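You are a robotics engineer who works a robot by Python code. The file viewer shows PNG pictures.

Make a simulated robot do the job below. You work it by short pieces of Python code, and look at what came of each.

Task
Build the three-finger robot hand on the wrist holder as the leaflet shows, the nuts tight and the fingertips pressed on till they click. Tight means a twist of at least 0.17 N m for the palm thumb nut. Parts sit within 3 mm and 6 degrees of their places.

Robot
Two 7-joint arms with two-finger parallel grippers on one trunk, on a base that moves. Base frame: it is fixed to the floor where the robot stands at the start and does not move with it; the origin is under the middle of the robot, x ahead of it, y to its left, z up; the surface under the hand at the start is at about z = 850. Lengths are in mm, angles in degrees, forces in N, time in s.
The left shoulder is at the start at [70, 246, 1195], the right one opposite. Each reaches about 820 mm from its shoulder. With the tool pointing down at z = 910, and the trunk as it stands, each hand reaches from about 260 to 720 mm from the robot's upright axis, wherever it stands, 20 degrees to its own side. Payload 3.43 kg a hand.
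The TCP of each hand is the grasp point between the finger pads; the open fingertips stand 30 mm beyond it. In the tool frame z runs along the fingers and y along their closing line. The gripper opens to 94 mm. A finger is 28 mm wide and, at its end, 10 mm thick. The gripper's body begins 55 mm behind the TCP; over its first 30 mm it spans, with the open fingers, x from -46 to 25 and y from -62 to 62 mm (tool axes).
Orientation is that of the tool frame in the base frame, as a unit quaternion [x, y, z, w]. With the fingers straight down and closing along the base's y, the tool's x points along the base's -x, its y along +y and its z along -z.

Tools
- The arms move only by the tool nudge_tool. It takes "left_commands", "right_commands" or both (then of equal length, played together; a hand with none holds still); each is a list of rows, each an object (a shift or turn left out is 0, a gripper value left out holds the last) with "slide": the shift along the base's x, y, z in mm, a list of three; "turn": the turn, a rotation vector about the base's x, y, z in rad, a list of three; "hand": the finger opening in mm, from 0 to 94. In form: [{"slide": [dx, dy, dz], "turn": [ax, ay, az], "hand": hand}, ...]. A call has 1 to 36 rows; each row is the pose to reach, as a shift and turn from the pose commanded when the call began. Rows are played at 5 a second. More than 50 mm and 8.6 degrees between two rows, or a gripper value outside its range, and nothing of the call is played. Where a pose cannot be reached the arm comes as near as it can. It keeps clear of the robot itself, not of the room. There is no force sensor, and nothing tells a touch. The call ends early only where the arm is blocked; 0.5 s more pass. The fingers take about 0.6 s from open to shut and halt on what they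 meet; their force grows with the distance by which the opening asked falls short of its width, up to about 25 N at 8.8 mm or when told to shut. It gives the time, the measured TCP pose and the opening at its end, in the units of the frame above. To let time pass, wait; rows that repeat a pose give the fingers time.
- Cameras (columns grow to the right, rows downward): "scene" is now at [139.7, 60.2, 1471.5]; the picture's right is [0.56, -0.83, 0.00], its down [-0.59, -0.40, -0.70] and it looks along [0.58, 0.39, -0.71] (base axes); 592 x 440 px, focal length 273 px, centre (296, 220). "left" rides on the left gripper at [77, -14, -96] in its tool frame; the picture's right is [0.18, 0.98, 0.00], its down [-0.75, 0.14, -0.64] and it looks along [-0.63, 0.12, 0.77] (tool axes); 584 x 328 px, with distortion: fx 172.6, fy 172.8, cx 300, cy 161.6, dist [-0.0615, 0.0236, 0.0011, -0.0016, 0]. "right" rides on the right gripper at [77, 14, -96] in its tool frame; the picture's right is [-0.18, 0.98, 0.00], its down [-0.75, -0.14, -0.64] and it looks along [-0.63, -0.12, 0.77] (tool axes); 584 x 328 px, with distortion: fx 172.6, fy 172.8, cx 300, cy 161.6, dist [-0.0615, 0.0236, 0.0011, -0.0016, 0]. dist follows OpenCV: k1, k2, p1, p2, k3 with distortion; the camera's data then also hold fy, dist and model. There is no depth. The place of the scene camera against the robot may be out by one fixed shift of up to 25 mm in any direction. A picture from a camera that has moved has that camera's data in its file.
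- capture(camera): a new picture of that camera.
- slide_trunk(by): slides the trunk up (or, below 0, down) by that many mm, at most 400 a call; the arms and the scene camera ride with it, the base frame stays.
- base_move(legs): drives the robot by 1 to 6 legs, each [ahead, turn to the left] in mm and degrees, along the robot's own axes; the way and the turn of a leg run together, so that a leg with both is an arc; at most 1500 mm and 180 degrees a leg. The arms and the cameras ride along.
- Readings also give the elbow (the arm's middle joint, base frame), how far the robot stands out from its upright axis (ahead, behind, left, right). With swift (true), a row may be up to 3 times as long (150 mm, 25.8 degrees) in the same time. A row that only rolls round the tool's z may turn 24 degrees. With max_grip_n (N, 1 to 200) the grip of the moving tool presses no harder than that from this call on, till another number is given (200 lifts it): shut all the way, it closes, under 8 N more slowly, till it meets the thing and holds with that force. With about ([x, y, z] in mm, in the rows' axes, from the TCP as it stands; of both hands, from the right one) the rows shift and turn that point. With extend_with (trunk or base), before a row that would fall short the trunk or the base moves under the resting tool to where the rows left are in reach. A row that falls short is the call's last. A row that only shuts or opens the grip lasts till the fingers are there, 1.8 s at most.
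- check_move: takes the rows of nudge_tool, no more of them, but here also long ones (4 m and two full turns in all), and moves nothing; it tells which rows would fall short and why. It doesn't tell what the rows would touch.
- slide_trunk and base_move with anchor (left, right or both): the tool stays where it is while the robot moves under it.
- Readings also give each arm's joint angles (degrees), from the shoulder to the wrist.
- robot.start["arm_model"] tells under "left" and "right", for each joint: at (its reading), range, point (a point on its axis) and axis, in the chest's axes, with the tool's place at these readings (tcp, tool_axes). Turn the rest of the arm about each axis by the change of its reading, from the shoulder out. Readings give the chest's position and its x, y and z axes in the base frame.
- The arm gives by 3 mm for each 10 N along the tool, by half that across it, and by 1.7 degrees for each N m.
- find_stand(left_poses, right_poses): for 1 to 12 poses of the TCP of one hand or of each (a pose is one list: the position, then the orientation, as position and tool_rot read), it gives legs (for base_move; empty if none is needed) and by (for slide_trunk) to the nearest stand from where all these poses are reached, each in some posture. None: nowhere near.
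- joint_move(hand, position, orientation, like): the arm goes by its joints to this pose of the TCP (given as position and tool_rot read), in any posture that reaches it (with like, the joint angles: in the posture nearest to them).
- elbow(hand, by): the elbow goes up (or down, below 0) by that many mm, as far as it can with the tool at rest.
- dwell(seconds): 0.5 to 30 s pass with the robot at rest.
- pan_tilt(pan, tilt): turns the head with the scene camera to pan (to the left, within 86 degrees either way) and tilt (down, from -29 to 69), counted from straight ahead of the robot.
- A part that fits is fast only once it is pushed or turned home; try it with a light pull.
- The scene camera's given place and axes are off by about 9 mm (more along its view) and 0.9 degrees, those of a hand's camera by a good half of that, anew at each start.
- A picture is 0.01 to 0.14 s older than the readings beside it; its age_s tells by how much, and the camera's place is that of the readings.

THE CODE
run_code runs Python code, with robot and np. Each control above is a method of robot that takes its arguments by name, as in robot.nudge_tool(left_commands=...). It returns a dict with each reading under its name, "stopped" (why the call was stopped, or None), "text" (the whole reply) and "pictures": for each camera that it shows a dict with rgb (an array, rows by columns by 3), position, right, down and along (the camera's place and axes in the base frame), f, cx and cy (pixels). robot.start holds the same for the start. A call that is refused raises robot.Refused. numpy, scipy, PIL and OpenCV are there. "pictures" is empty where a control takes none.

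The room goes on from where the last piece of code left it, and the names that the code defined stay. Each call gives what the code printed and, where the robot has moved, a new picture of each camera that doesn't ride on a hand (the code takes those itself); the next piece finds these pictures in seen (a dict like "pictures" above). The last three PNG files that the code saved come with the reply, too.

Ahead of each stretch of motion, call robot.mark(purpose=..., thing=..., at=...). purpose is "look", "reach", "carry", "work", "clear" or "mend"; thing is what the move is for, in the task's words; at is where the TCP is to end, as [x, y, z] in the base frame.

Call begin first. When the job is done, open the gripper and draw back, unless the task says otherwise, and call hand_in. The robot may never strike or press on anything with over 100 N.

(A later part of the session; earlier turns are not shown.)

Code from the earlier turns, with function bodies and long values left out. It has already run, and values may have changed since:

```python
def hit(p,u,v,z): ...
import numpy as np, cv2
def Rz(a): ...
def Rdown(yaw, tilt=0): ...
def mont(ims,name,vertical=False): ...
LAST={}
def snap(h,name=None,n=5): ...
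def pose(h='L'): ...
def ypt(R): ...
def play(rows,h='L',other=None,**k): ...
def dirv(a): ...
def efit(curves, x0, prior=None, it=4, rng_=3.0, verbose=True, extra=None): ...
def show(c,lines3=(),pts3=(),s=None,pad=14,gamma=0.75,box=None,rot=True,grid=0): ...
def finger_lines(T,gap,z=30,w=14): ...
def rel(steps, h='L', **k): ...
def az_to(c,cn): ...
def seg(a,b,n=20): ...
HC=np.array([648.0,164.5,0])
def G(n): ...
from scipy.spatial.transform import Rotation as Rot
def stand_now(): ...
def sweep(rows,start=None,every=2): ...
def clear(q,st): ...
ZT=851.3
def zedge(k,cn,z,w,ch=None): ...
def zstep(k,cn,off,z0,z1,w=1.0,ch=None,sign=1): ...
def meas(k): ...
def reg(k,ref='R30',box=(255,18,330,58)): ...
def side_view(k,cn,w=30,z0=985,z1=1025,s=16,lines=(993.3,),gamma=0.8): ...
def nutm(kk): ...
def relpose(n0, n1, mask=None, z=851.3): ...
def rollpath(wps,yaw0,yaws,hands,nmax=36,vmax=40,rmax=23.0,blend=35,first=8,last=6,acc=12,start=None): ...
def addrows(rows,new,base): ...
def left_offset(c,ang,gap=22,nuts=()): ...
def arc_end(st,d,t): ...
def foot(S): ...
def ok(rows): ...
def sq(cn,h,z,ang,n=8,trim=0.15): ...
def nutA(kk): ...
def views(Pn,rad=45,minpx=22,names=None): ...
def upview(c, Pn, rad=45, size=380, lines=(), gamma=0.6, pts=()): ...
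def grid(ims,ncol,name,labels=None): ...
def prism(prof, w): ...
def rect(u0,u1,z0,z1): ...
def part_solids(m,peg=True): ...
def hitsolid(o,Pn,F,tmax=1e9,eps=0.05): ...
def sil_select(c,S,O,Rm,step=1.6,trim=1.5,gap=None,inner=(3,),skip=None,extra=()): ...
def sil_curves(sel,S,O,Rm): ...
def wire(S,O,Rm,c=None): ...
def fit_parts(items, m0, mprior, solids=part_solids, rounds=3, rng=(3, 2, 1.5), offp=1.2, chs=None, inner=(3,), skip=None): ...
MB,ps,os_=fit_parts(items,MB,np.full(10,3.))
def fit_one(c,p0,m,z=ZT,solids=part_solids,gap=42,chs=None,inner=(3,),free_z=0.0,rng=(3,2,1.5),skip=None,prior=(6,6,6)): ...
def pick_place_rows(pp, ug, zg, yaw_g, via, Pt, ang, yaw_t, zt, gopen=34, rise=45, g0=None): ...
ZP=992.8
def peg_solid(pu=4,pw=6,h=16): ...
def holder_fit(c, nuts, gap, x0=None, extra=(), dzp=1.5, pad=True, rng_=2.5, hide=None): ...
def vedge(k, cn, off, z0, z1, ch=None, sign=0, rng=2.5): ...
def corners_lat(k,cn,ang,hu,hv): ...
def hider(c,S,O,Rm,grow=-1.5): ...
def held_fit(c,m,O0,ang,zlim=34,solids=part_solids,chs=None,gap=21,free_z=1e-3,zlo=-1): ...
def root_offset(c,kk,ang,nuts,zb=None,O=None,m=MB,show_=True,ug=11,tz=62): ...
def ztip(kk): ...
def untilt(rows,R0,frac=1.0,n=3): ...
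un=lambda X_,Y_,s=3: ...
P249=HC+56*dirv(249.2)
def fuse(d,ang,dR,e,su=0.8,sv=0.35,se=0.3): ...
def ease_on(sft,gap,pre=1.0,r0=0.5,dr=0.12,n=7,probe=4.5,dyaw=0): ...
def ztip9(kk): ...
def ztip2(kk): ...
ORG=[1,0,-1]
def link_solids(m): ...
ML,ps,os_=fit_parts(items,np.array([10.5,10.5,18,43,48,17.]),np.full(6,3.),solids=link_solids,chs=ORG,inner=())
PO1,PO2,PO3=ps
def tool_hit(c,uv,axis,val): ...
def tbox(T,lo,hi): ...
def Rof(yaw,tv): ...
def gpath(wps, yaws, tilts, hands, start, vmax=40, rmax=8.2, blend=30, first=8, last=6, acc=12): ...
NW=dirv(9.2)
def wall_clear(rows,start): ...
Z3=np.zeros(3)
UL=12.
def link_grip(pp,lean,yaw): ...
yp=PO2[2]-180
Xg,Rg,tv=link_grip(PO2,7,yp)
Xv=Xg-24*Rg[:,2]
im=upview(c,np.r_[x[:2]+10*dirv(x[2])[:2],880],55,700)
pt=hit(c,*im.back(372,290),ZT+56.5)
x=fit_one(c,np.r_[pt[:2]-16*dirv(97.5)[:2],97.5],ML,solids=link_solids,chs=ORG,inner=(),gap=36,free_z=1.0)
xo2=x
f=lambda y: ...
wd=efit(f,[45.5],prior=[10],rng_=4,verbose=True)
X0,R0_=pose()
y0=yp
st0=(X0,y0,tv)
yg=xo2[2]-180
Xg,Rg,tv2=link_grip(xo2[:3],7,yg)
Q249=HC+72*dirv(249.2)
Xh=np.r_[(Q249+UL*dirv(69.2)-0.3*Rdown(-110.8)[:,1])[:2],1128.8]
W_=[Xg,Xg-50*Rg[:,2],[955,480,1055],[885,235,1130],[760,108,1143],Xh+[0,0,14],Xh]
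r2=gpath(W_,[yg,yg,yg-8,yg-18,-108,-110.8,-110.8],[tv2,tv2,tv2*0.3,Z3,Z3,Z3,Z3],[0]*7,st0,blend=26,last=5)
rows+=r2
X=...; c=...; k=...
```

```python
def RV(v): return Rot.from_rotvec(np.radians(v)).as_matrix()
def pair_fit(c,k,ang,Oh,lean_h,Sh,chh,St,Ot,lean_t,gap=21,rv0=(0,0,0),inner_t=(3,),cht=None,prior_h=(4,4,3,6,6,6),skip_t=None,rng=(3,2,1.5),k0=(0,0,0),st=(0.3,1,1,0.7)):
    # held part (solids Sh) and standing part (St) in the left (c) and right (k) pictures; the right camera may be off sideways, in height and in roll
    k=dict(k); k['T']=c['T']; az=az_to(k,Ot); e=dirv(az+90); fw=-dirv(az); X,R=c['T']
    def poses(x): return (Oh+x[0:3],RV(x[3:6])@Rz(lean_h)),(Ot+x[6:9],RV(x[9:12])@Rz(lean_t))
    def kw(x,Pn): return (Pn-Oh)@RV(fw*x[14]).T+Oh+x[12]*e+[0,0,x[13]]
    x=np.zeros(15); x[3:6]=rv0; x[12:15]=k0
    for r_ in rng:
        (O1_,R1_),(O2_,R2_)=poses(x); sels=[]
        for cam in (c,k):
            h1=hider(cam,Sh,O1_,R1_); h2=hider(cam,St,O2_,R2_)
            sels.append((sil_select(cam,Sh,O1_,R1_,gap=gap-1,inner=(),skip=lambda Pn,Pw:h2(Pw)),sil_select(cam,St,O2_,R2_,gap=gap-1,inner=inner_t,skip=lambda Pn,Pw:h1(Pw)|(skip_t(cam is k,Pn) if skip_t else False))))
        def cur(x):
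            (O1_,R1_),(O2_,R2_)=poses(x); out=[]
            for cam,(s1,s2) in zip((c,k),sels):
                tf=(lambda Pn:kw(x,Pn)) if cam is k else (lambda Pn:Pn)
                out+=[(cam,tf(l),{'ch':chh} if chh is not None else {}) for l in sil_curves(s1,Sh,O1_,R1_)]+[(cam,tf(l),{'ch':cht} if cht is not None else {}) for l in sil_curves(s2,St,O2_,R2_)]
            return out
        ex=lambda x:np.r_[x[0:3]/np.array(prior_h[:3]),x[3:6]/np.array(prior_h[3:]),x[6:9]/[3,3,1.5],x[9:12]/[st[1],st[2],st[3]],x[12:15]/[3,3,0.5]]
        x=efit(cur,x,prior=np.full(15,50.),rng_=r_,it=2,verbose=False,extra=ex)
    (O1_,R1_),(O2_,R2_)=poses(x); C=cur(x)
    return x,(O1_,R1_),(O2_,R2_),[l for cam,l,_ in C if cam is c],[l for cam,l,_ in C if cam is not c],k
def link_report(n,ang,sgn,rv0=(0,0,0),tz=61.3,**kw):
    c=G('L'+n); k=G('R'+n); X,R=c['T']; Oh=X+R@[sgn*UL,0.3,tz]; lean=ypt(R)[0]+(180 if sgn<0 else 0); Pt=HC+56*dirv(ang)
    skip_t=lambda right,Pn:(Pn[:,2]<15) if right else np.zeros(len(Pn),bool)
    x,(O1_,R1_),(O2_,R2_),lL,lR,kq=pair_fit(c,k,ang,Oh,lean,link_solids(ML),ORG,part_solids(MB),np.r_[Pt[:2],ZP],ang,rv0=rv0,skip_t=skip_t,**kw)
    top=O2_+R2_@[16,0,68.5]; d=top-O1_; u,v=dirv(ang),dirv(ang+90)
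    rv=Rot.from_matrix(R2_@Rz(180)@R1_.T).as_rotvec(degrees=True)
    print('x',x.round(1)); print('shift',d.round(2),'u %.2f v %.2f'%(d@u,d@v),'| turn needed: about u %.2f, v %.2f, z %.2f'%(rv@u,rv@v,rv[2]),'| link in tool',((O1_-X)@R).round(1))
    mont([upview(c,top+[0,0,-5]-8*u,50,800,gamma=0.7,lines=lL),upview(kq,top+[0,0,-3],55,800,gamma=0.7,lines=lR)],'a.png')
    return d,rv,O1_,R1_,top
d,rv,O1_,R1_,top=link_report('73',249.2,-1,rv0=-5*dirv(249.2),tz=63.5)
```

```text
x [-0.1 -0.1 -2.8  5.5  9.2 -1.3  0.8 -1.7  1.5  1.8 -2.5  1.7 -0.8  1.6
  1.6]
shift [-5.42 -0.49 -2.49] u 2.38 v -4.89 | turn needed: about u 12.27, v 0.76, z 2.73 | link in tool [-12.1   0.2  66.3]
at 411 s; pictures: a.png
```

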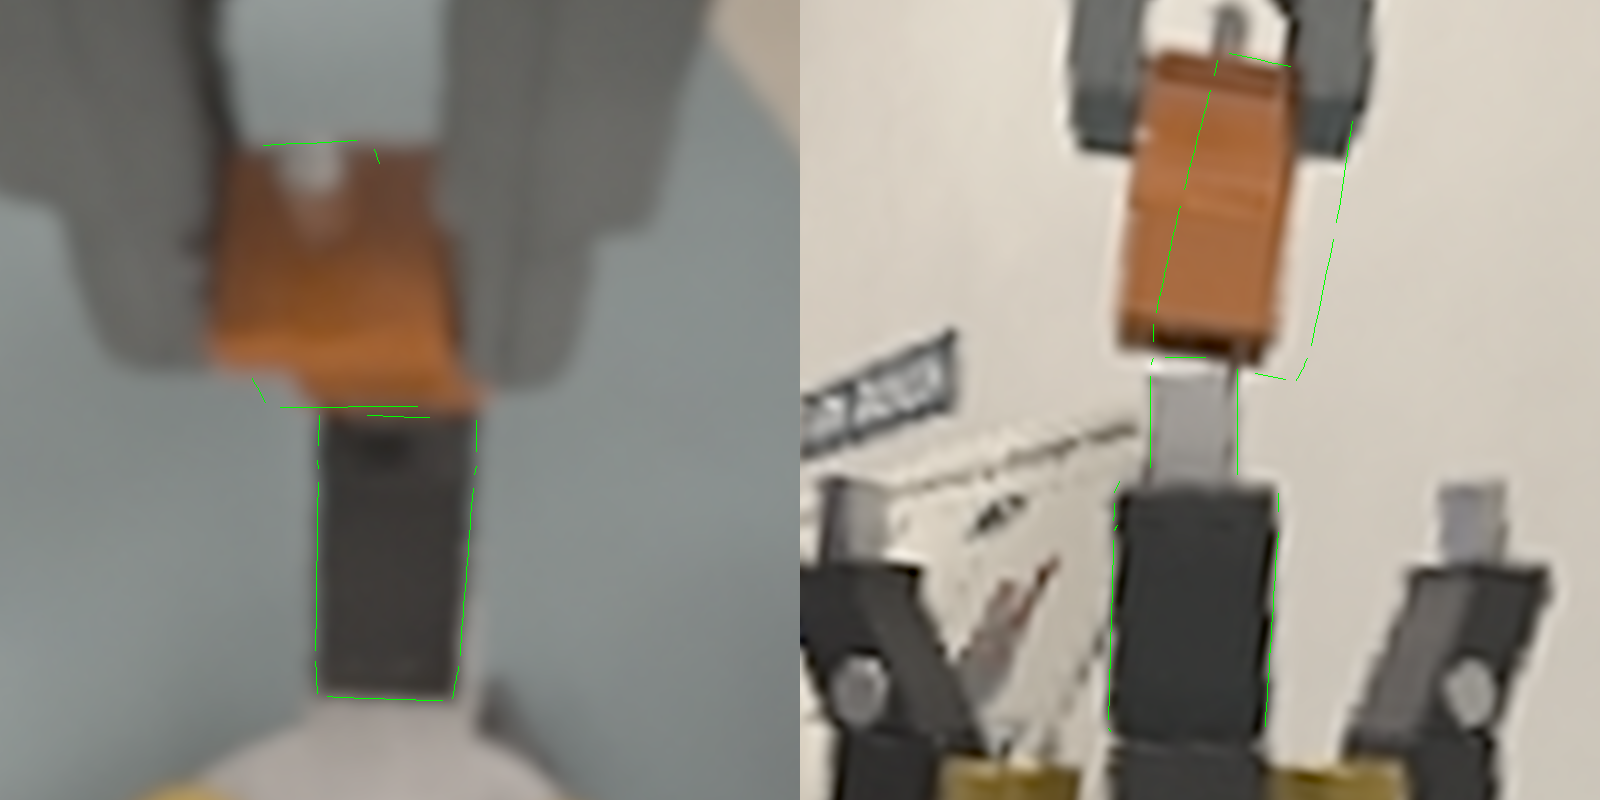

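```python
def link_report(n,ang,sgn,rv0=(0,0,0),tz=61.3,**kw):
    c=G('L'+n); k=G('R'+n); X,R=c['T']; Oh=X+R@[sgn*UL,0.3,tz]; lean=ypt(R)[0]+(180 if sgn<0 else 0); Pt=HC+56*dirv(ang)
    Oh=Oh+np.array([0,0,38])-RV(rv0)@[0,0,38]
    skip_t=lambda right,Pn:(Pn[:,2]<15) if right else np.zeros(len(Pn),bool)
    x,(O1_,R1_),(O2_,R2_),lL,lR,kq=pair_fit(c,k,ang,Oh,lean,link_solids(ML),ORG,part_solids(MB),np.r_[Pt[:2],ZP],ang,rv0=rv0,skip_t=skip_t,**kw)
    top=O2_+R2_@[16,0,68.5]; d=top-O1_; u,v=dirv(ang),dirv(ang+90)
    rv=Rot.from_matrix(R2_@Rz(180)@R1_.T).as_rotvec(degrees=True)
    print('x',x.round(1)); print('shift',d.round(2),'u %.2f v %.2f'%(d@u,d@v),'| turn needed: about u %.2f, v %.2f, z %.2f'%(rv@u,rv@v,rv[2]),'| link in tool',((O1_-X)@R).round(1))
    mont([upview(c,top+[0,0,-5]-8*u,50,800,gamma=0.7,lines=lL),upview(kq,top+[0,0,-3],55,800,gamma=0.7,lines=lR)],'a.png')
    return d,rv,O1_,R1_,top
d,rv,O1_,R1_,top=link_report('73',249.2,-1,rv0=-5*dirv(249.2),tz=64,k0=(-1,1,0),rng=(4,3,2,1.5))
```

```text
x [-0.3  1.7  2.   2.2  4.7  1.5  0.5 -2.2 -0.6  0.1 -1.5  1.7 -1.3  3.4
  0.6]
shift [-1.33 -1.89 -8.36] u 2.24 v -0.58 | turn needed: about u 6.60, v 0.37, z 0.10 | link in tool [-10.6  -3.9  61.9]
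at 411 s; pictures: a.png
```

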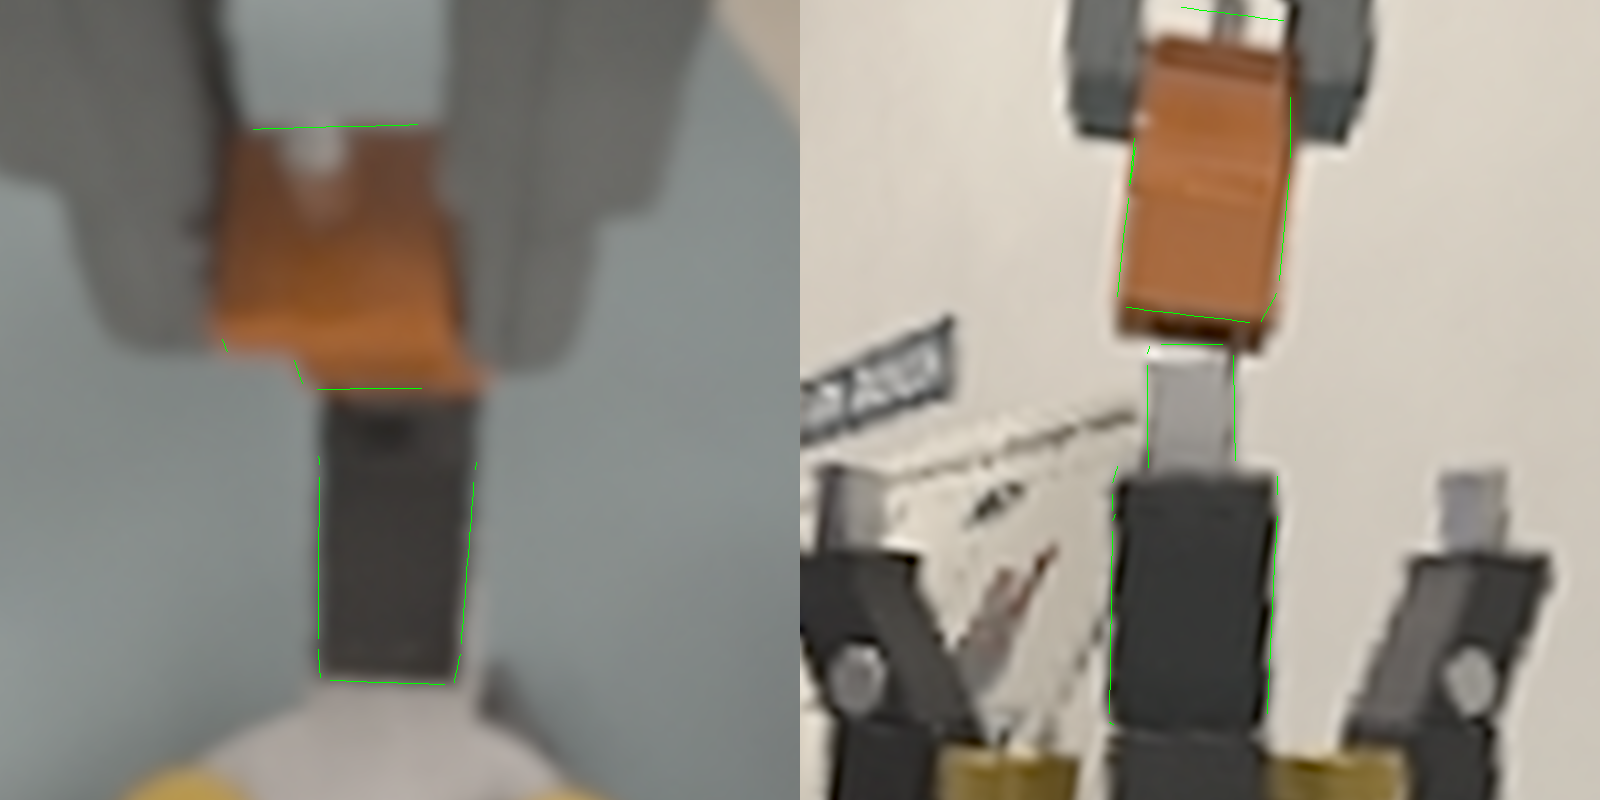

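```python
def pair_fit(c,k,ang,Oh,lean_h,Sh,chh,St,Ot,lean_t,gap=21,rv0=(0,0,0),inner_t=(3,),cht=None,prior_h=(4,4,3,6,6,6),skip_t=None,rng=(3,2,1.5),k0=(0,0,0),st=(0.3,1,1,0.7),t0=(0,0,0)):
    k=dict(k); k['T']=c['T']; az=az_to(k,Ot); e=dirv(az+90); fw=-dirv(az); X,R=c['T']
    def poses(x): return (Oh+x[0:3],RV(x[3:6])@Rz(lean_h)),(Ot+x[6:9],RV(x[9:12])@Rz(lean_t))
    def kw(x,Pn): return (Pn-Oh)@RV(fw*x[14]).T+Oh+x[12]*e+[0,0,x[13]]
    x=np.zeros(15); x[3:6]=rv0; x[12:15]=k0; x[6:9]=t0
    for r_ in rng:
        (O1_,R1_),(O2_,R2_)=poses(x); sels=[]
        for cam in (c,k):
            h1=hider(cam,Sh,O1_,R1_); h2=hider(cam,St,O2_,R2_)
            sels.append((sil_select(cam,Sh,O1_,R1_,gap=gap-1,inner=(),skip=lambda Pn,Pw:h2(Pw)),sil_select(cam,St,O2_,R2_,gap=gap-1,inner=inner_t,skip=lambda Pn,Pw:h1(Pw)|(skip_t(cam is k,Pn) if skip_t else False))))
        def cur(x):
            (O1_,R1_),(O2_,R2_)=poses(x); out=[]
            for cam,(s1,s2) in zip((c,k),sels):
                tf=(lambda Pn:kw(x,Pn)) if cam is k else (lambda Pn:Pn); op=lambda ch:{'ch':ch} if (ch is not None and cam is c) else {}
                out+=[(cam,tf(l),op(chh)) for l in sil_curves(s1,Sh,O1_,R1_)]+[(cam,tf(l),op(cht)) for l in sil_curves(s2,St,O2_,R2_)]
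            return out
        ex=lambda x:np.r_[x[0:3]/np.array(prior_h[:3]),x[3:6]/np.array(prior_h[3:]),x[6:9]/[3,3,1.5],x[9:12]/[st[1],st[2],st[3]],x[12:15]/[3,3,0.5]]
        x=efit(cur,x,prior=np.full(15,50.),rng_=r_,it=2,verbose=r_==rng[-1] and False,extra=ex)
    (O1_,R1_),(O2_,R2_)=poses(x); C=cur(x)
    return x,(O1_,R1_),(O2_,R2_),[l for cam,l,_ in C if cam is c],[l for cam,l,_ in C if cam is not c],k
d,rv,O1_,R1_,top=link_report('73',249.2,-1,rv0=-5*dirv(249.2),tz=63,k0=(-1,-1.5,0),t0=(0.5,-2,0),rng=(2.5,2,1.5))
```

```text
x [-0.4  2.2  2.1  2.1  5.3  2.9  0.  -2.7 -2.9 -0.7 -0.7  0.9 -1.5 -2.
  0.7]
shift [ -0.88  -1.98 -11.48] u 2.17 v -0.12 | turn needed: about u 6.55, v -0.39, z -1.93 | link in tool [-10.1  -4.2  60.8]
at 411 s; pictures: a.png
```

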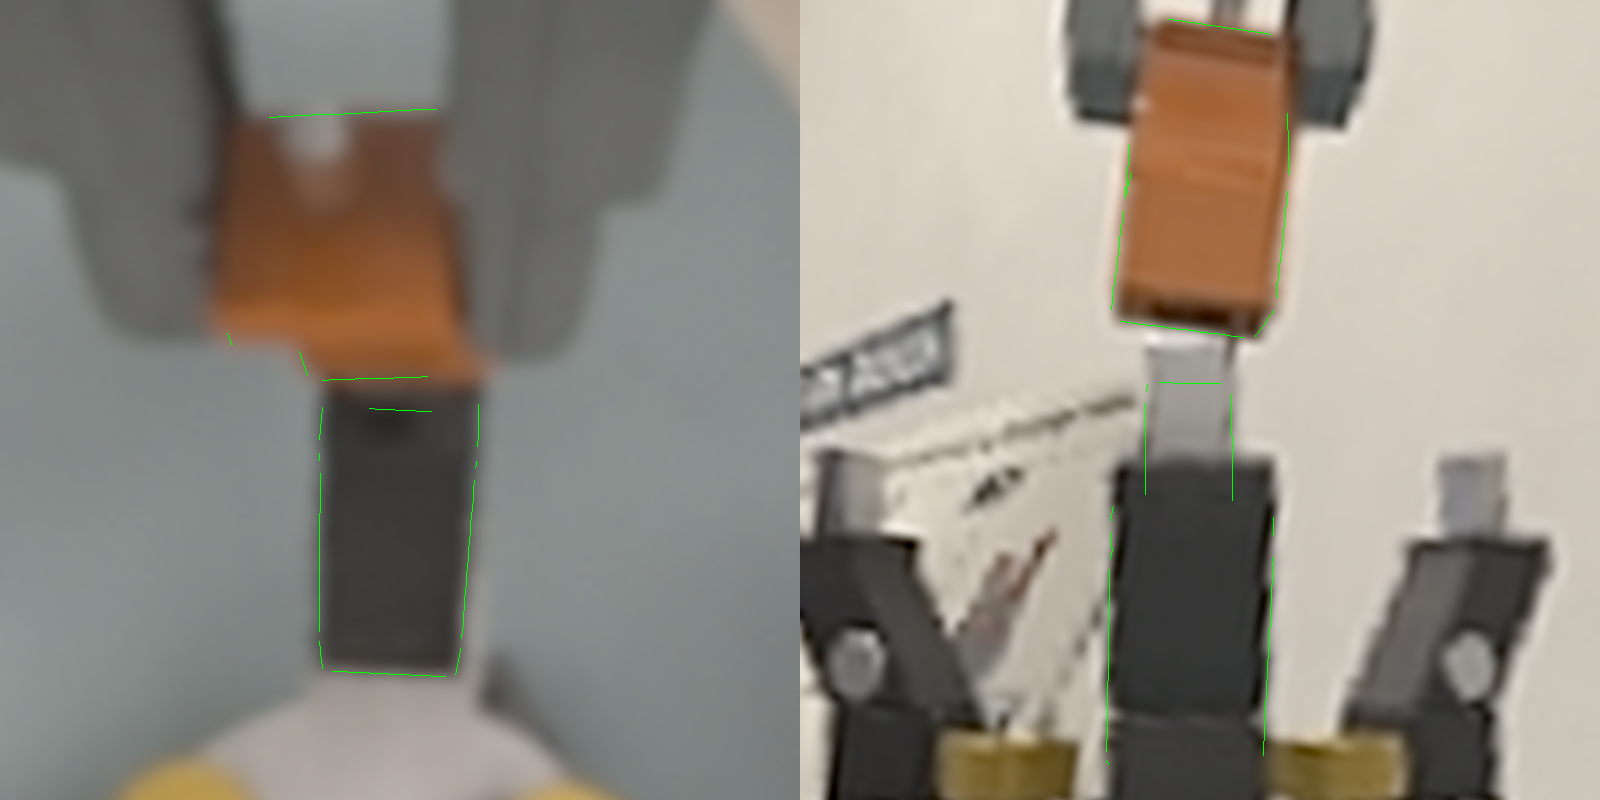

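```python
d,rv,O1_,R1_,top=link_report('73',249.2,-1,rv0=-6*dirv(249.2),tz=62.7,k0=(-1.3,-0.2,0.5),t0=(0.3,-1,0),rng=(2.5,2,1.5),inner_t=(2,3),prior_h=(4,4,3,6,6,0.7))
k=G('R73'); u=dirv(249.2)
za=zstep(k,HC+82.5*u,0,1040,1050,8,None,1); zf=zstep(k,HC+60*u,0,1060,1072,6,None,-1); zn=zstep(k,HC+81*u,0,1063,1072,6,ORG,1); print('root top',za,'link far',zf,'near',zn,'gap',zf-za-16.3,zn-za-16.3)
```

```text
x [-0.4  0.1 -3.   3.2  3.9 -0.   0.6 -1.5  1.4  2.8 -2.4  1.4 -1.5  1.6
  0.5]
shift [-1.47 -3.12 -3.64] u 3.44 v -0.27 | turn needed: about u 5.99, v 1.90, z 1.32 | link in tool [-12.1  -4.1  65.5]
root top 1046.3614674564365 link far 1068.3709385879474 near 1067.9230208345741 gap 5.709471131510963 5.261553378137659
at 411 s; pictures: a.png
```

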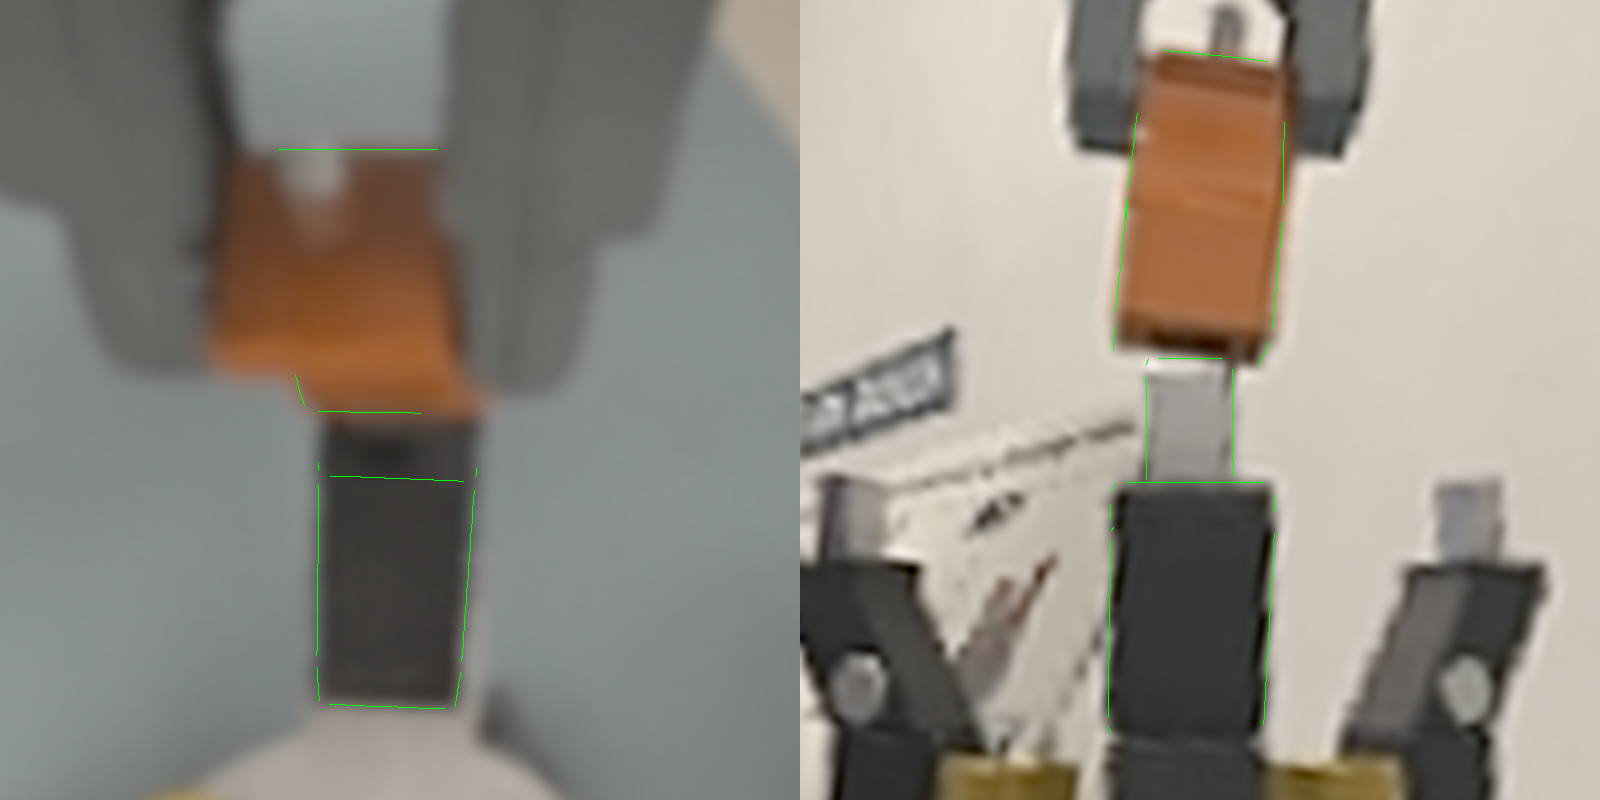

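```python
X0,R0_=pose(); u=dirv(249.2); piv=np.r_[O1_[:2],1066.5]
steps=[]
for t in (0.4,0.8,1.0):
    rvv=6.5*t*u; steps.append((piv+RV(rvv)@(X0-piv)-X0+t*(2.6*u+[0,0,0.5]),0,rvv))
robot.mark(purpose='carry',thing='orange link',at=(X0+steps[-1][0]).round(0).tolist())
X,R=rel(steps); c=snap('L','L74',7); k=snap('R','R74',7)
def link_report(n,ang,sgn,ot=None,rv0=(0,0,0),**kw):
    c=G('L'+n); k=G('R'+n); X,R=c['T']; Oh=X+R@(ot if ot is not None else [sgn*UL,0.3,62.5]); lean=ang+180; Pt=HC+56*dirv(ang)
    skip_t=lambda right,Pn:(Pn[:,2]<15) if right else np.zeros(len(Pn),bool)
    x,(O1_,R1_),(O2_,R2_),lL,lR,kq=pair_fit(c,k,ang,Oh,lean,link_solids(ML),ORG,part_solids(MB),np.r_[Pt[:2],ZP],ang,rv0=rv0,skip_t=skip_t,inner_t=(2,3),st=(0,0.15,0.15,0.4),**kw)
    top=O2_+R2_@[16,0,68.3]; d=top-O1_; u,v=dirv(ang),dirv(ang+90)
    rv=Rot.from_matrix(R2_@Rz(180)@R1_.T).as_rotvec(degrees=True)
    print('x',x.round(1)); print('shift',d.round(2),'u %.2f v %.2f'%(d@u,d@v),'| turn needed: about u %.2f, v %.2f, z %.2f'%(rv@u,rv@v,rv[2]),'| link in tool',((O1_-X)@R).round(1))
    mont([upview(c,top+[0,0,-5]-8*u,50,800,gamma=0.7,lines=lL),upview(kq,top+[0,0,-3],55,800,gamma=0.7,lines=lR)],'a.png')
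    return d,rv,O1_,R1_,top
d,rv,O1_,R1_,top=link_report('74',249.2,-1,ot=[-11.5,-4.1,63],k0=(-1.3,0.5,0.5),t0=(0.3,-1,0),rng=(2.5,2,1.5),prior_h=(4,4,3,0.6,0.6,0.4))
k=G('R74')
za=zstep(k,HC+82.5*u,0,1040,1050,8,None,1); zf=zstep(k,HC+61.5*u,0,1060,1074,6,None,-1); zn=zstep(k,HC+82.5*u,0,1063,1074,6,ORG,1); print('root top',za,'link far',zf,'near',zn,'gap',zf-za-16.3,zn-za-16.3)
side_view(k,Q249,w=30,z0=1030,z1=1110,s=10,lines=()).save('b.png')
```

```text
t 413.1 stopped None | TCP [ 621.1   107.77 1131.46] (-110.63, [6.05, -2.22]) gap 21.8 | q [159.0, 3.0, 54.6, 124.5, -19.5, -54.6, 5.8] elbow [618.8, 384.2, 1524.3] chest [341.9, 255.5, 1258.4]
x [-0.1  0.2 -0.   0.3 -1.1  0.9 -0.5  0.1  1.1  0.2 -0.8  1.1  0.3  1.
  0.4]
shift [ 1.58  0.72 -6.24] u -1.23 v 1.23 | turn needed: about u -0.28, v -0.14, z 0.17 | link in tool [-11.3  -4.3  63. ]
root top 1046.3459276142519 link far 1069.99076916309 near 1069.5322012417519 gap 7.34484154883803 6.886273627499985
at 413 s; pictures: scene, a.png, b.png
```

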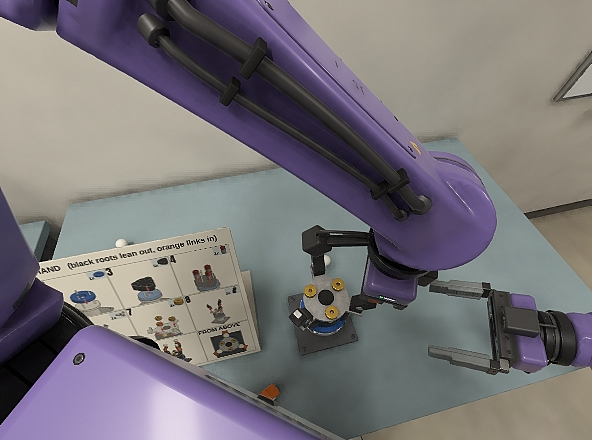

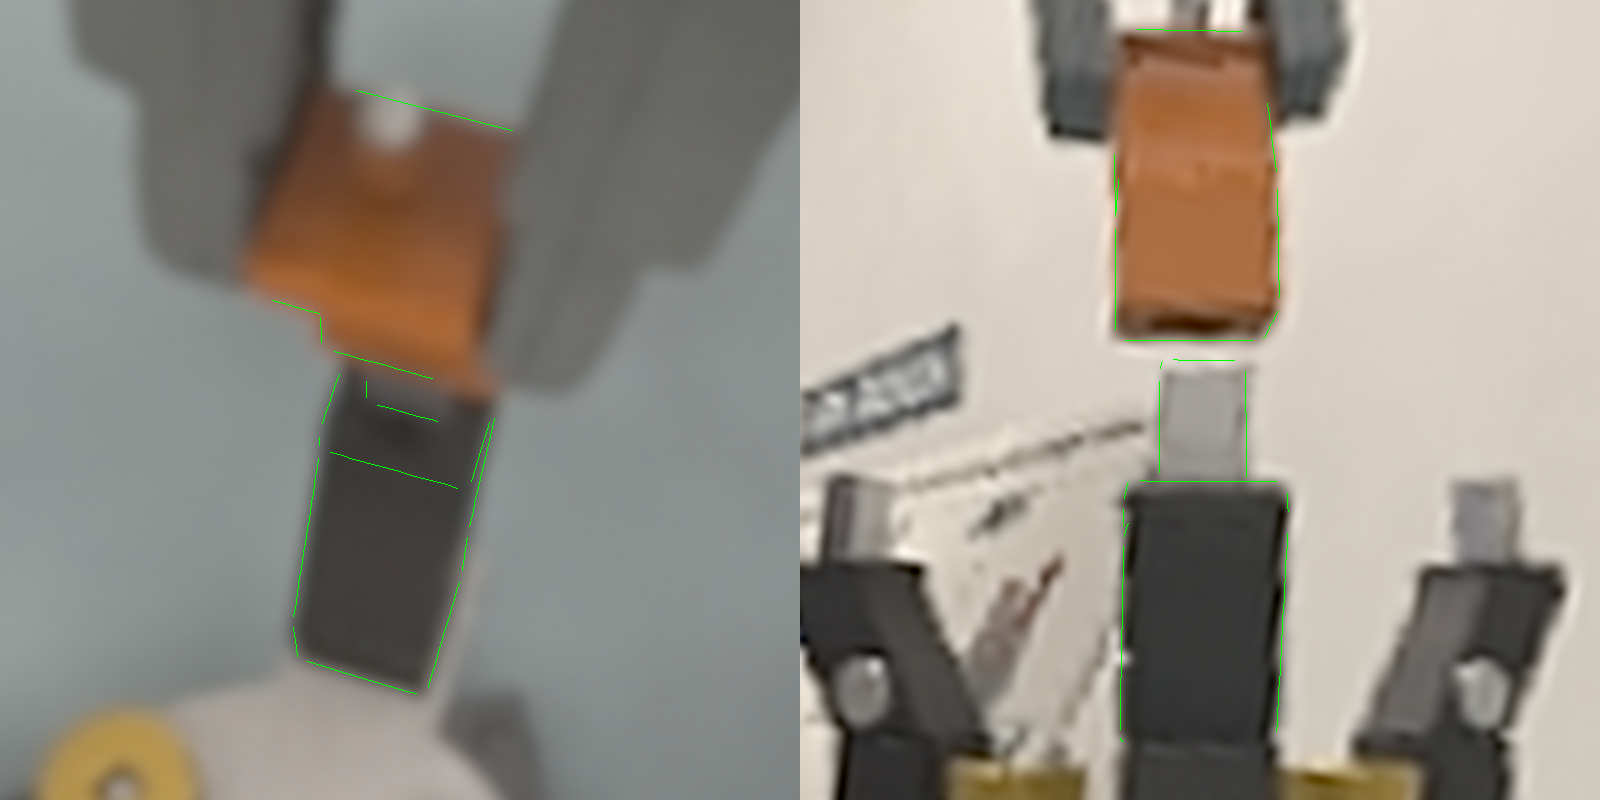

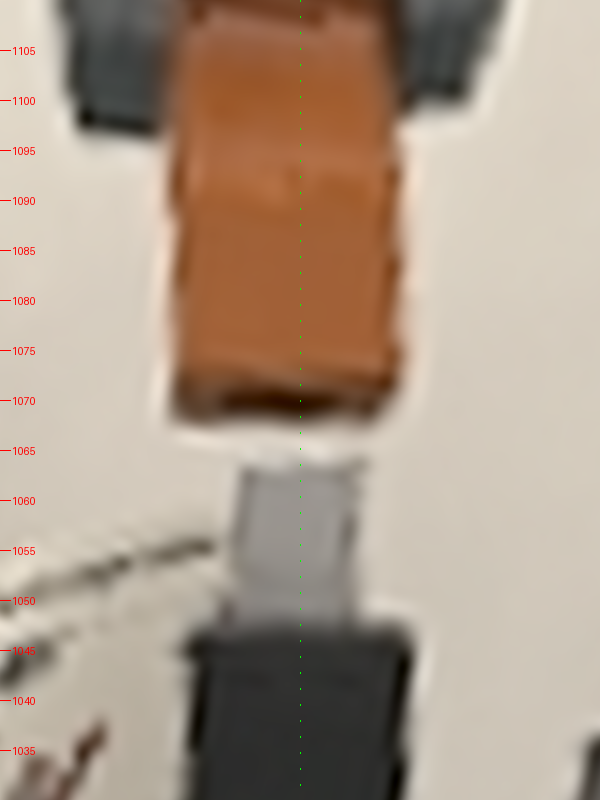

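```python
def regk(k,ref):  # register to another watcher picture of this stage
    return reg(k,ref=ref,box=(255,18,330,58))
def ltop(kk): return zstep(kk,HC+66.5*dirv(249.2),-7,1085,1120,1.0,ORG,-1)
kk=G('R74'); t0=zstep(kk,Q249,-18,1080,1104,1.5,None,-1)
robot.mark(purpose='carry',thing='orange link',at=[623,108,1120])
X,R,lag=ease_on(d[:2],6.5,r0=0.6,dr=0.13,n=8)
k=snap('R','R75',5); kk=regk(k,'R74'); print('came down',t0-zstep(kk,Q249,-17,1080,1104,1.5,None,-1),'of 11')
side_view(kk,Q249,w=30,z0=1030,z1=1110,s=10,lines=()).save('a.png')
```

```text
t 416.0 stopped None | TCP [ 623.75  109.16 1119.39] (-110.72, [6.03, -2.18]) gap 21.8 | q [155.8, 3.6, 54.6, 125.0, -24.5, -54.0, 8.9] elbow [633.7, 379.8, 1518.0] chest [342.1, 255.2, 1258.8]
lag by readings -1.07
came down 10.554829897770105 of 11
at 416 s; pictures: scene, a.png
```

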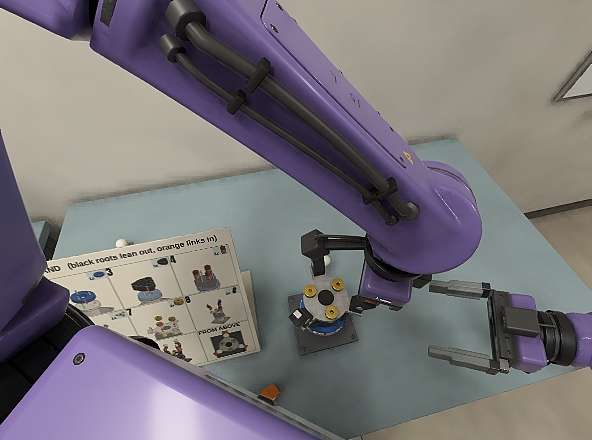

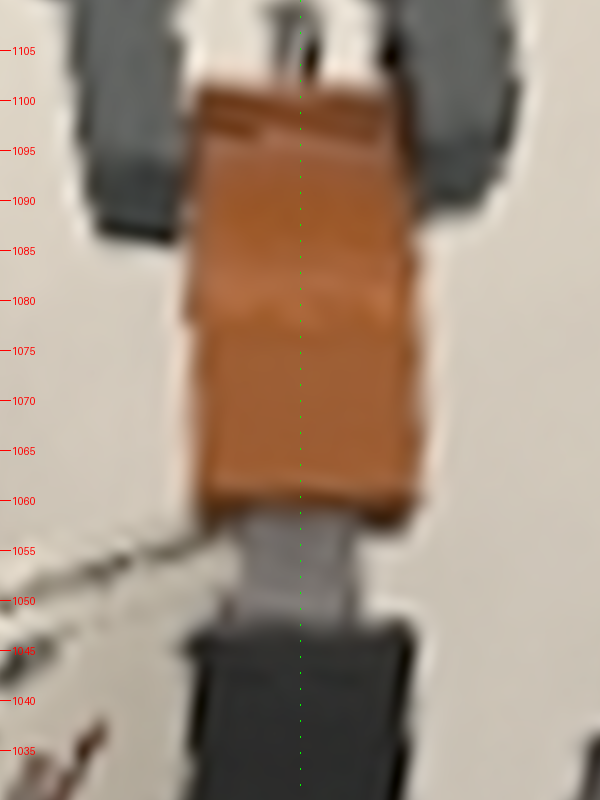

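```python
t1=zstep(kk,Q249,-17,1080,1104,1.5,None,-1)
robot.mark(purpose='carry',thing='orange link',at=[624,109,1107])
X,R=rel([([0,0,-3],0),([0,0,-8],0),([0,0,-12],0),([0,0,-14.3],0)])
k=snap('R','R76',5); kk=regk(k,'R74'); print('came down',t1-zstep(kk,Q249,-17,1066,1090,1.5,None,-1))
side_view(kk,Q249,w=30,z0=1020,z1=1110,s=9,lines=()).save('a.png')
X0,R0_=pose(); st0=(X0,-110.8,6.5*dirv(249.2)); tv=st0[2]; zt=Rof(-110.8,tv)[:,2]
Gl=PO3[:2]+UL*dirv(PO3[2])[:2]
for yp in (PO3[2]-360,PO3[2]-180):
    y0=-110.8; W_=[X0+[0,0,2],X0-46*zt,[885,232,1125],[905,430,1040],np.r_[Gl+[45,-25],968],np.r_[Gl,958],np.r_[Gl,940]]
    rows=[dict(slide=[0,0,2],hand=36)]+gpath(W_,y0+(yp-y0)*np.array([0,0,0.35,0.7,0.98,1,1]),[tv,tv,Z3,Z3,Z3,Z3,Z3],[36,38,40,40,40,40,40],st0,blend=22)
    print(yp,len(rows)); sweep(rows,every=3)
```

```text
t 417.2 stopped None | TCP [ 623.04  109.37 1109.58] (-110.68, [6.12, -2.6]) gap 21.8 | q [155.4, 2.1, 53.9, 125.7, -26.2, -51.1, 9.2] elbow [632.4, 371.5, 1516.6] chest [341.8, 256.1, 1259.4]
came down 10.629072714644735
-146.05910523037082 23
0 [ 623.  109. 1112.] 36 [155.   2.  54. 125. -26. -52.   9.] 0.0 {'fore': 261, 'wrist': 230, 'body': 222, 'cam': 167, 'ez': 1516}
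3 [ 651.  126. 1152.] 38 [157.  11.  53. 125. -22. -61.   4.] 0.0 {'fore': 266, 'wrist': 228, 'body': 211, 'cam': 164, 'ez': 1518}
6 [ 757.  174. 1140.] 39 [151.  25.  41. 121. -29. -67. -12.] 0.0 {'fore': 213, 'wrist': 169, 'body': 126, 'cam': 117, 'ez': 1484}
9 [ 862.  222. 1128.] 40 [143.  35.  35. 108. -31. -76. -31.] 0.0 {'fore': 210, 'wrist': 170, 'body': 118, 'cam': 162, 'ez': 1443}
12 [ 894.  317. 1088.] 40 [146.  51.  26. 112. -42. -78. -44.] 0.0 {'fore': 181, 'wrist': 143, 'body': 85, 'cam': 185, 'ez': 1403}
15 [ 904.  424. 1042.] 40 [158.  72.  10. 114. -55. -84. -57.] 0.0 {'fore': 156, 'wrist': 144, 'body': 108, 'cam': 209, 'ez': 1335}
18 [868. 520. 988.] 40 [ 143.  117.   35.  119.  -71. -118.  -64.] 0.0 {'fore': -7, 'wrist': 114, 'body': 95, 'cam': 197, 'ez': 1153}
21 [809. 579. 952.] 40 [ 134.  137.   45.  125.  -79. -122.  -79.] 0.0 {'fore': -39, 'wrist': 64, 'body': 70, 'cam': 161, 'ez': 1109}
22 [809. 579. 940.] 40 [ 134.  138.   43.  124.  -82. -120.  -81.] 0.0 {'fore': -42, 'wrist': 64, 'body': 76, 'cam': 166, 'ez': 1104}
33.94089476962918 25
0 [ 623.  109. 1112.] 36 [155.   2.  54. 125. -26. -52.   9.] 0.0 {'fore': 261, 'wrist': 230, 'body': 222, 'cam': 167, 'ez': 1516}
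3 [ 651.  126. 1152.] 38 [159.  10.  52. 125. -20. -60.  10.] 0.0 {'fore': 267, 'wrist': 228, 'body': 210, 'cam': 167, 'ez': 1522}
6 [ 756.  174. 1140.] 39 [157.  17.  35. 121. -21. -60.  11.] 0.0 {'fore': 214, 'wrist': 169, 'body': 147, 'cam': 110, 'ez': 1508}
9 [ 861.  221. 1128.] 40 [151.  22.  22. 108. -19. -64.  13.] 0.0 {'fore': 212, 'wrist': 170, 'body': 138, 'cam': 110, 'ez': 1486}
12 [ 892.  305. 1094.] 40 [154.  25.   8. 111. -20. -57.  21.] 0.0 {'fore': 184, 'wrist': 145, 'body': 113, 'cam': 89, 'ez': 1483}
15 [ 902.  398. 1054.] 40 [156.  28.  -8. 114. -22. -48.  29.] 0.0 {'fore': 171, 'wrist': 141, 'body': 125, 'cam': 77, 'ez': 1479}
18 [ 885.  478. 1012.] 40 [156.  30. -23. 118. -21. -36.  35.] 0.0 {'fore': 146, 'wrist': 126, 'body': 143, 'cam': 66, 'ez': 1474}
21 [854. 552. 970.] 40 [154.  33. -35. 119. -19. -26.  41.] 0.0 {'fore': 111, 'wrist': 103, 'body': 115, 'cam': 72, 'ez': 1459}
24 [809. 579. 940.] 40 [154.  36. -42. 124. -23. -16.  37.] 0.0 {'fore': 66, 'wrist': 63, 'body': 92, 'cam': 54, 'ez': 1448}
at 417 s; pictures: scene, a.png
```

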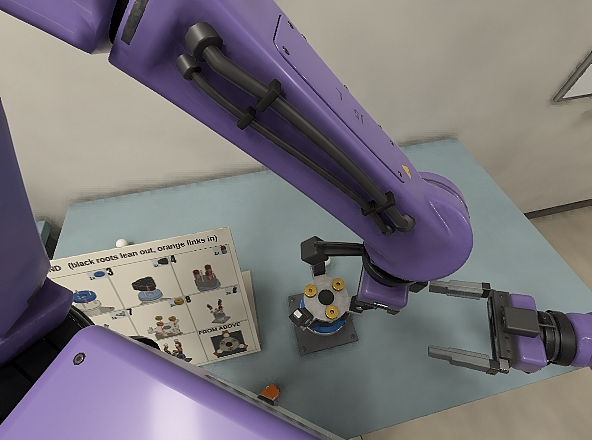

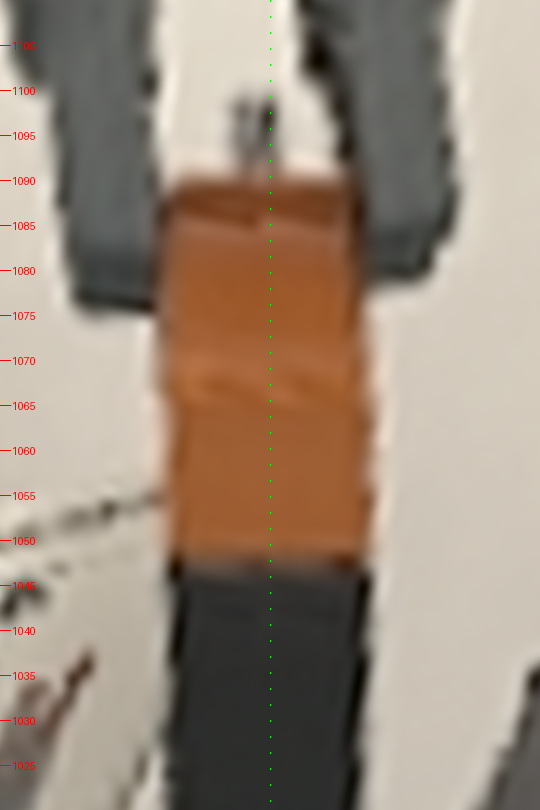

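```python
X0=X0-[0,0,2.7]; st0=(X0,-110.8,tv); yp=PO3[2]-180
W_=[X0+[0,0,2.7],X0+[0,0,2.7]-44*zt,[885,232,1125],[905,430,1040],np.r_[Gl+[45,-25],970],np.r_[Gl,960],np.r_[Gl,941]]
rows=[dict(slide=[0,0,2.7],hand=36)]+gpath(W_,y0+(yp-y0)*np.array([0,0,0.35,0.7,0.98,1,1]),[tv,tv,Z3,Z3,Z3,Z3,Z3],[36,38,40,40,40,40,40],st0,blend=22)
if ok(rows):
    robot.mark(purpose='reach',thing='second orange link',at=[*Gl.round(0),941])
    X,R=play(rows); c=snap('L','L77',7); k=snap('R','R77',7); print(clear(np.array(LAST['r']['left_joint angles']),stand_now()))
    x=fit_one(c,PO3,ML,solids=link_solids,chs=ORG,inner=(),gap=38,free_z=1.0,rng=(4,3,2,1.5)); xo3=x
    mont([upview(c,np.r_[x[:2]+10*dirv(x[2])[:2],880],55,700,gamma=0.8,lines=wire(link_solids(ML),np.r_[x[:2],ZT+x[3]],Rz(x[2]),c)+finger_lines(c['T'],40)),side_view(k,HC,w=85,z0=975,z1=1130,s=5,lines=())],'a.png')
```

```text
t 423.4 stopped None | TCP [809.16 579.08 940.07] (34.02, [-0.12, 0.39]) gap 39.8 | q [156.1, 38.3, -42.3, 123.8, -30.7, -17.8, 44.9] elbow [693.9, 571.7, 1443.1] chest [341.8, 255.7, 1258.8]
{'fore': 67, 'wrist': 65, 'body': 93, 'cam': 55, 'ez': 1446}
fit [817.8  585.41 213.8    2.28] med|r| px 0.11 n 170
at 423 s; pictures: scene, a.png
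```

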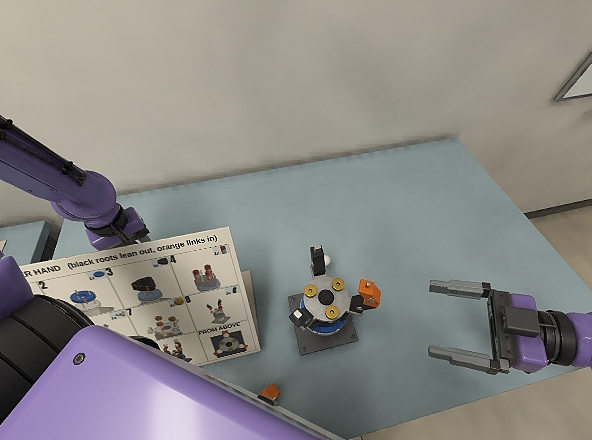

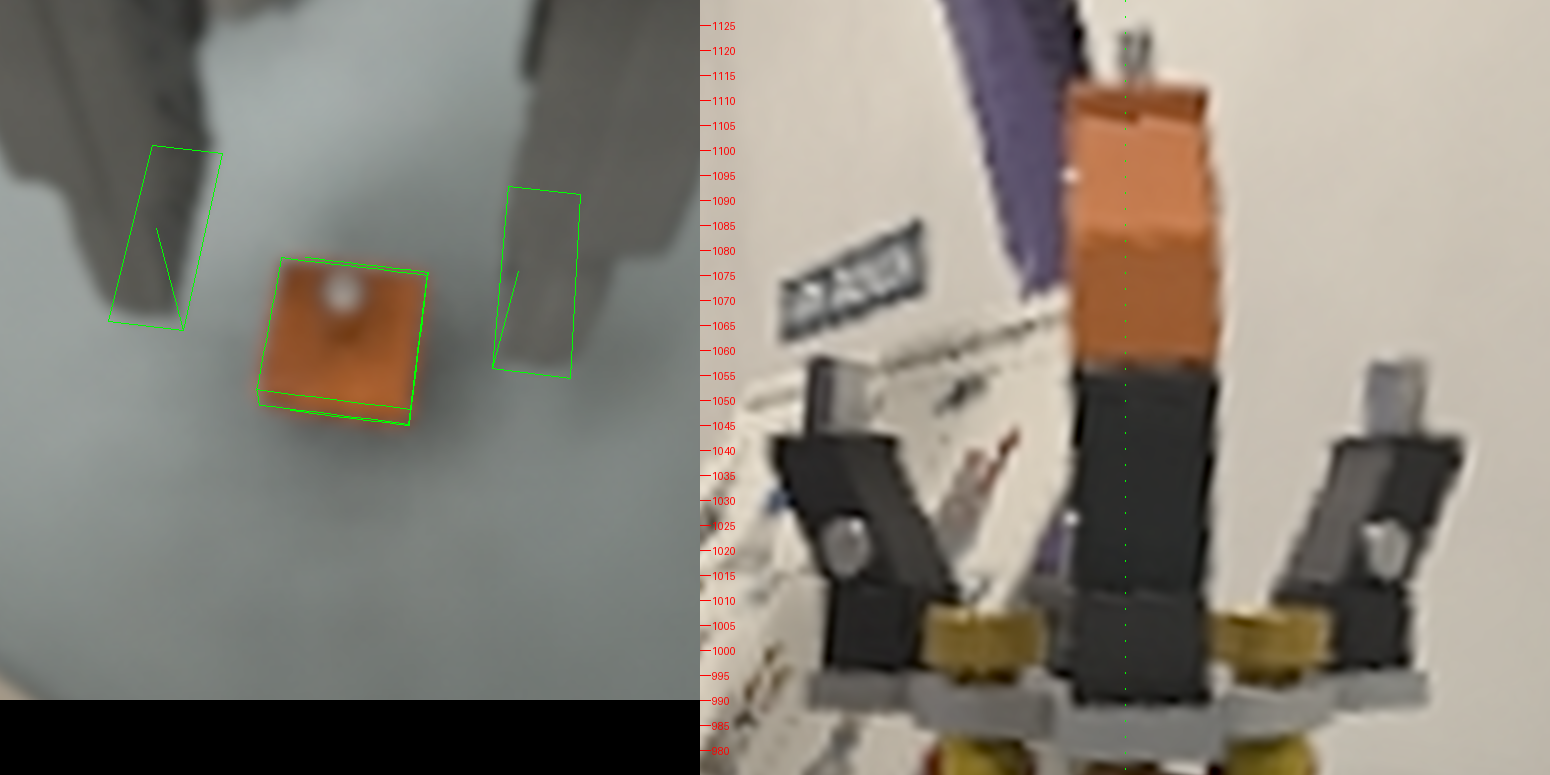

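```python
X0,R0_=pose(); y0=ypt(R0_)[0]; tv0=np.array([0.25,0.08,0]); st0=(X0,y0,Z3); yg=xo3[2]-180
pp=np.r_[xo3[:2]-0.5*dirv(xo3[2])[:2],xo3[2]]
Xg,Rg,_=link_grip(pp,0,yg); Xg[2]+=0.9
rows=gpath([X0,Xg+[0,0,12],Xg],[y0,yg,yg],[Z3]*3,[39,36,34],st0,vmax=14,first=6,last=4,blend=5); rows.append(dict(rows[-1],hand=0))
Q9=HC+72*dirv(9.2); Xh=np.r_[(Q9+UL*dirv(189.2)-0.3*Rdown(9.2)[:,1])[:2],1129.5]
W_=[Xg,Xg+[0,0,32],[865,545,975],[908,430,1050],[885,235,1130],Xh+[0,0,14],Xh]
rows+=gpath(W_,[yg,yg,yg-3,yg-10,12,9.2,9.2],[Z3]*7,[0]*7,st0,blend=24,last=5); rows=untilt(rows,R0_,0.6)
print(len(rows)); sweep(rows,every=3)
if ok(rows):
    robot.mark(purpose='carry',thing='second orange link',at=Xh.round(0).tolist())
    X,R=play(rows); c=snap('L','L78',7); k=snap('R','R78',7)
    d,rv,O1_,R1_,top=link_report('78',9.2,-1,ot=[-12,0.3,62.3],k0=(0,1,0.3),rng=(3.5,2.5,2,1.5),prior_h=(4,4,3,0.6,0.6,0.4))
    side_view(k,Q9,w=30,z0=1030,z1=1110,s=10,lines=()).save('b.png')
```

```text
23
0 [809. 579. 932.] 37 [154.  39. -41. 123. -31. -16.  45.] 0.0 {'fore': 65, 'wrist': 64, 'body': 96, 'cam': 58, 'ez': 1440}
3 [808. 579. 913.] 0 [150.  41. -39. 122. -32. -13.  45.] 0.0 {'fore': 62, 'wrist': 64, 'body': 105, 'cam': 67, 'ez': 1426}
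6 [845. 557. 964.] 0 [157.  36. -36. 120. -27. -26.  48.] 0.0 {'fore': 103, 'wrist': 96, 'body': 109, 'cam': 69, 'ez': 1455}
9 [ 893.  471. 1023.] 0 [157.  28. -21. 116. -18. -39.  55.] 0.0 {'fore': 157, 'wrist': 135, 'body': 135, 'cam': 81, 'ez': 1477}
12 [ 901.  369. 1075.] 0 [156.  20.  -7. 113. -10. -49.  62.] 0.0 {'fore': 181, 'wrist': 146, 'body': 133, 'cam': 84, 'ez': 1495}
15 [ 888.  260. 1120.] 0 [155.  11.   7. 107.  -2. -58.  69.] 0.0 {'fore': 209, 'wrist': 168, 'body': 127, 'cam': 132, 'ez': 1503}
18 [ 798.  205. 1137.] 0 [163.   5.  18. 117.   2. -57.  77.] 0.0 {'fore': 205, 'wrist': 158, 'body': 101, 'cam': 161, 'ez': 1527}
21 [ 708.  174. 1141.] 0 [168.   4.  31. 125.   2. -55.  89.] 0.0 {'fore': 219, 'wrist': 174, 'body': 114, 'cam': 210, 'ez': 1537}
22 [ 707.  174. 1129.] 0 [167.   3.  31. 126.   1. -53.  89.] 0.0 {'fore': 210, 'wrist': 166, 'body': 107, 'cam': 205, 'ez': 1535}
t 429.3 stopped None | TCP [ 706.89  172.87 1128.53] (9.56, [-0.21, -0.01]) gap 20.9 | q [166.8, 3.4, 31.3, 126.1, 0.4, -52.6, 89.4] elbow [595.4, 406.3, 1533.5] chest [342.0, 255.5, 1257.7]
x [-2.2 -2.   6.2 -0.2 -1.9 -0.2 -0.9 -0.9  6.  -0.8  0.2  0.6  0.8 -4.5
  0.8]
shift [ 2.19  3.02 -5.38] u 2.65 v 2.63 | turn needed: about u -0.30, v 2.18, z 0.73 | link in tool [-9.4 -1.3 56.1]
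at 429 s; pictures: scene, a.png, b.png
```

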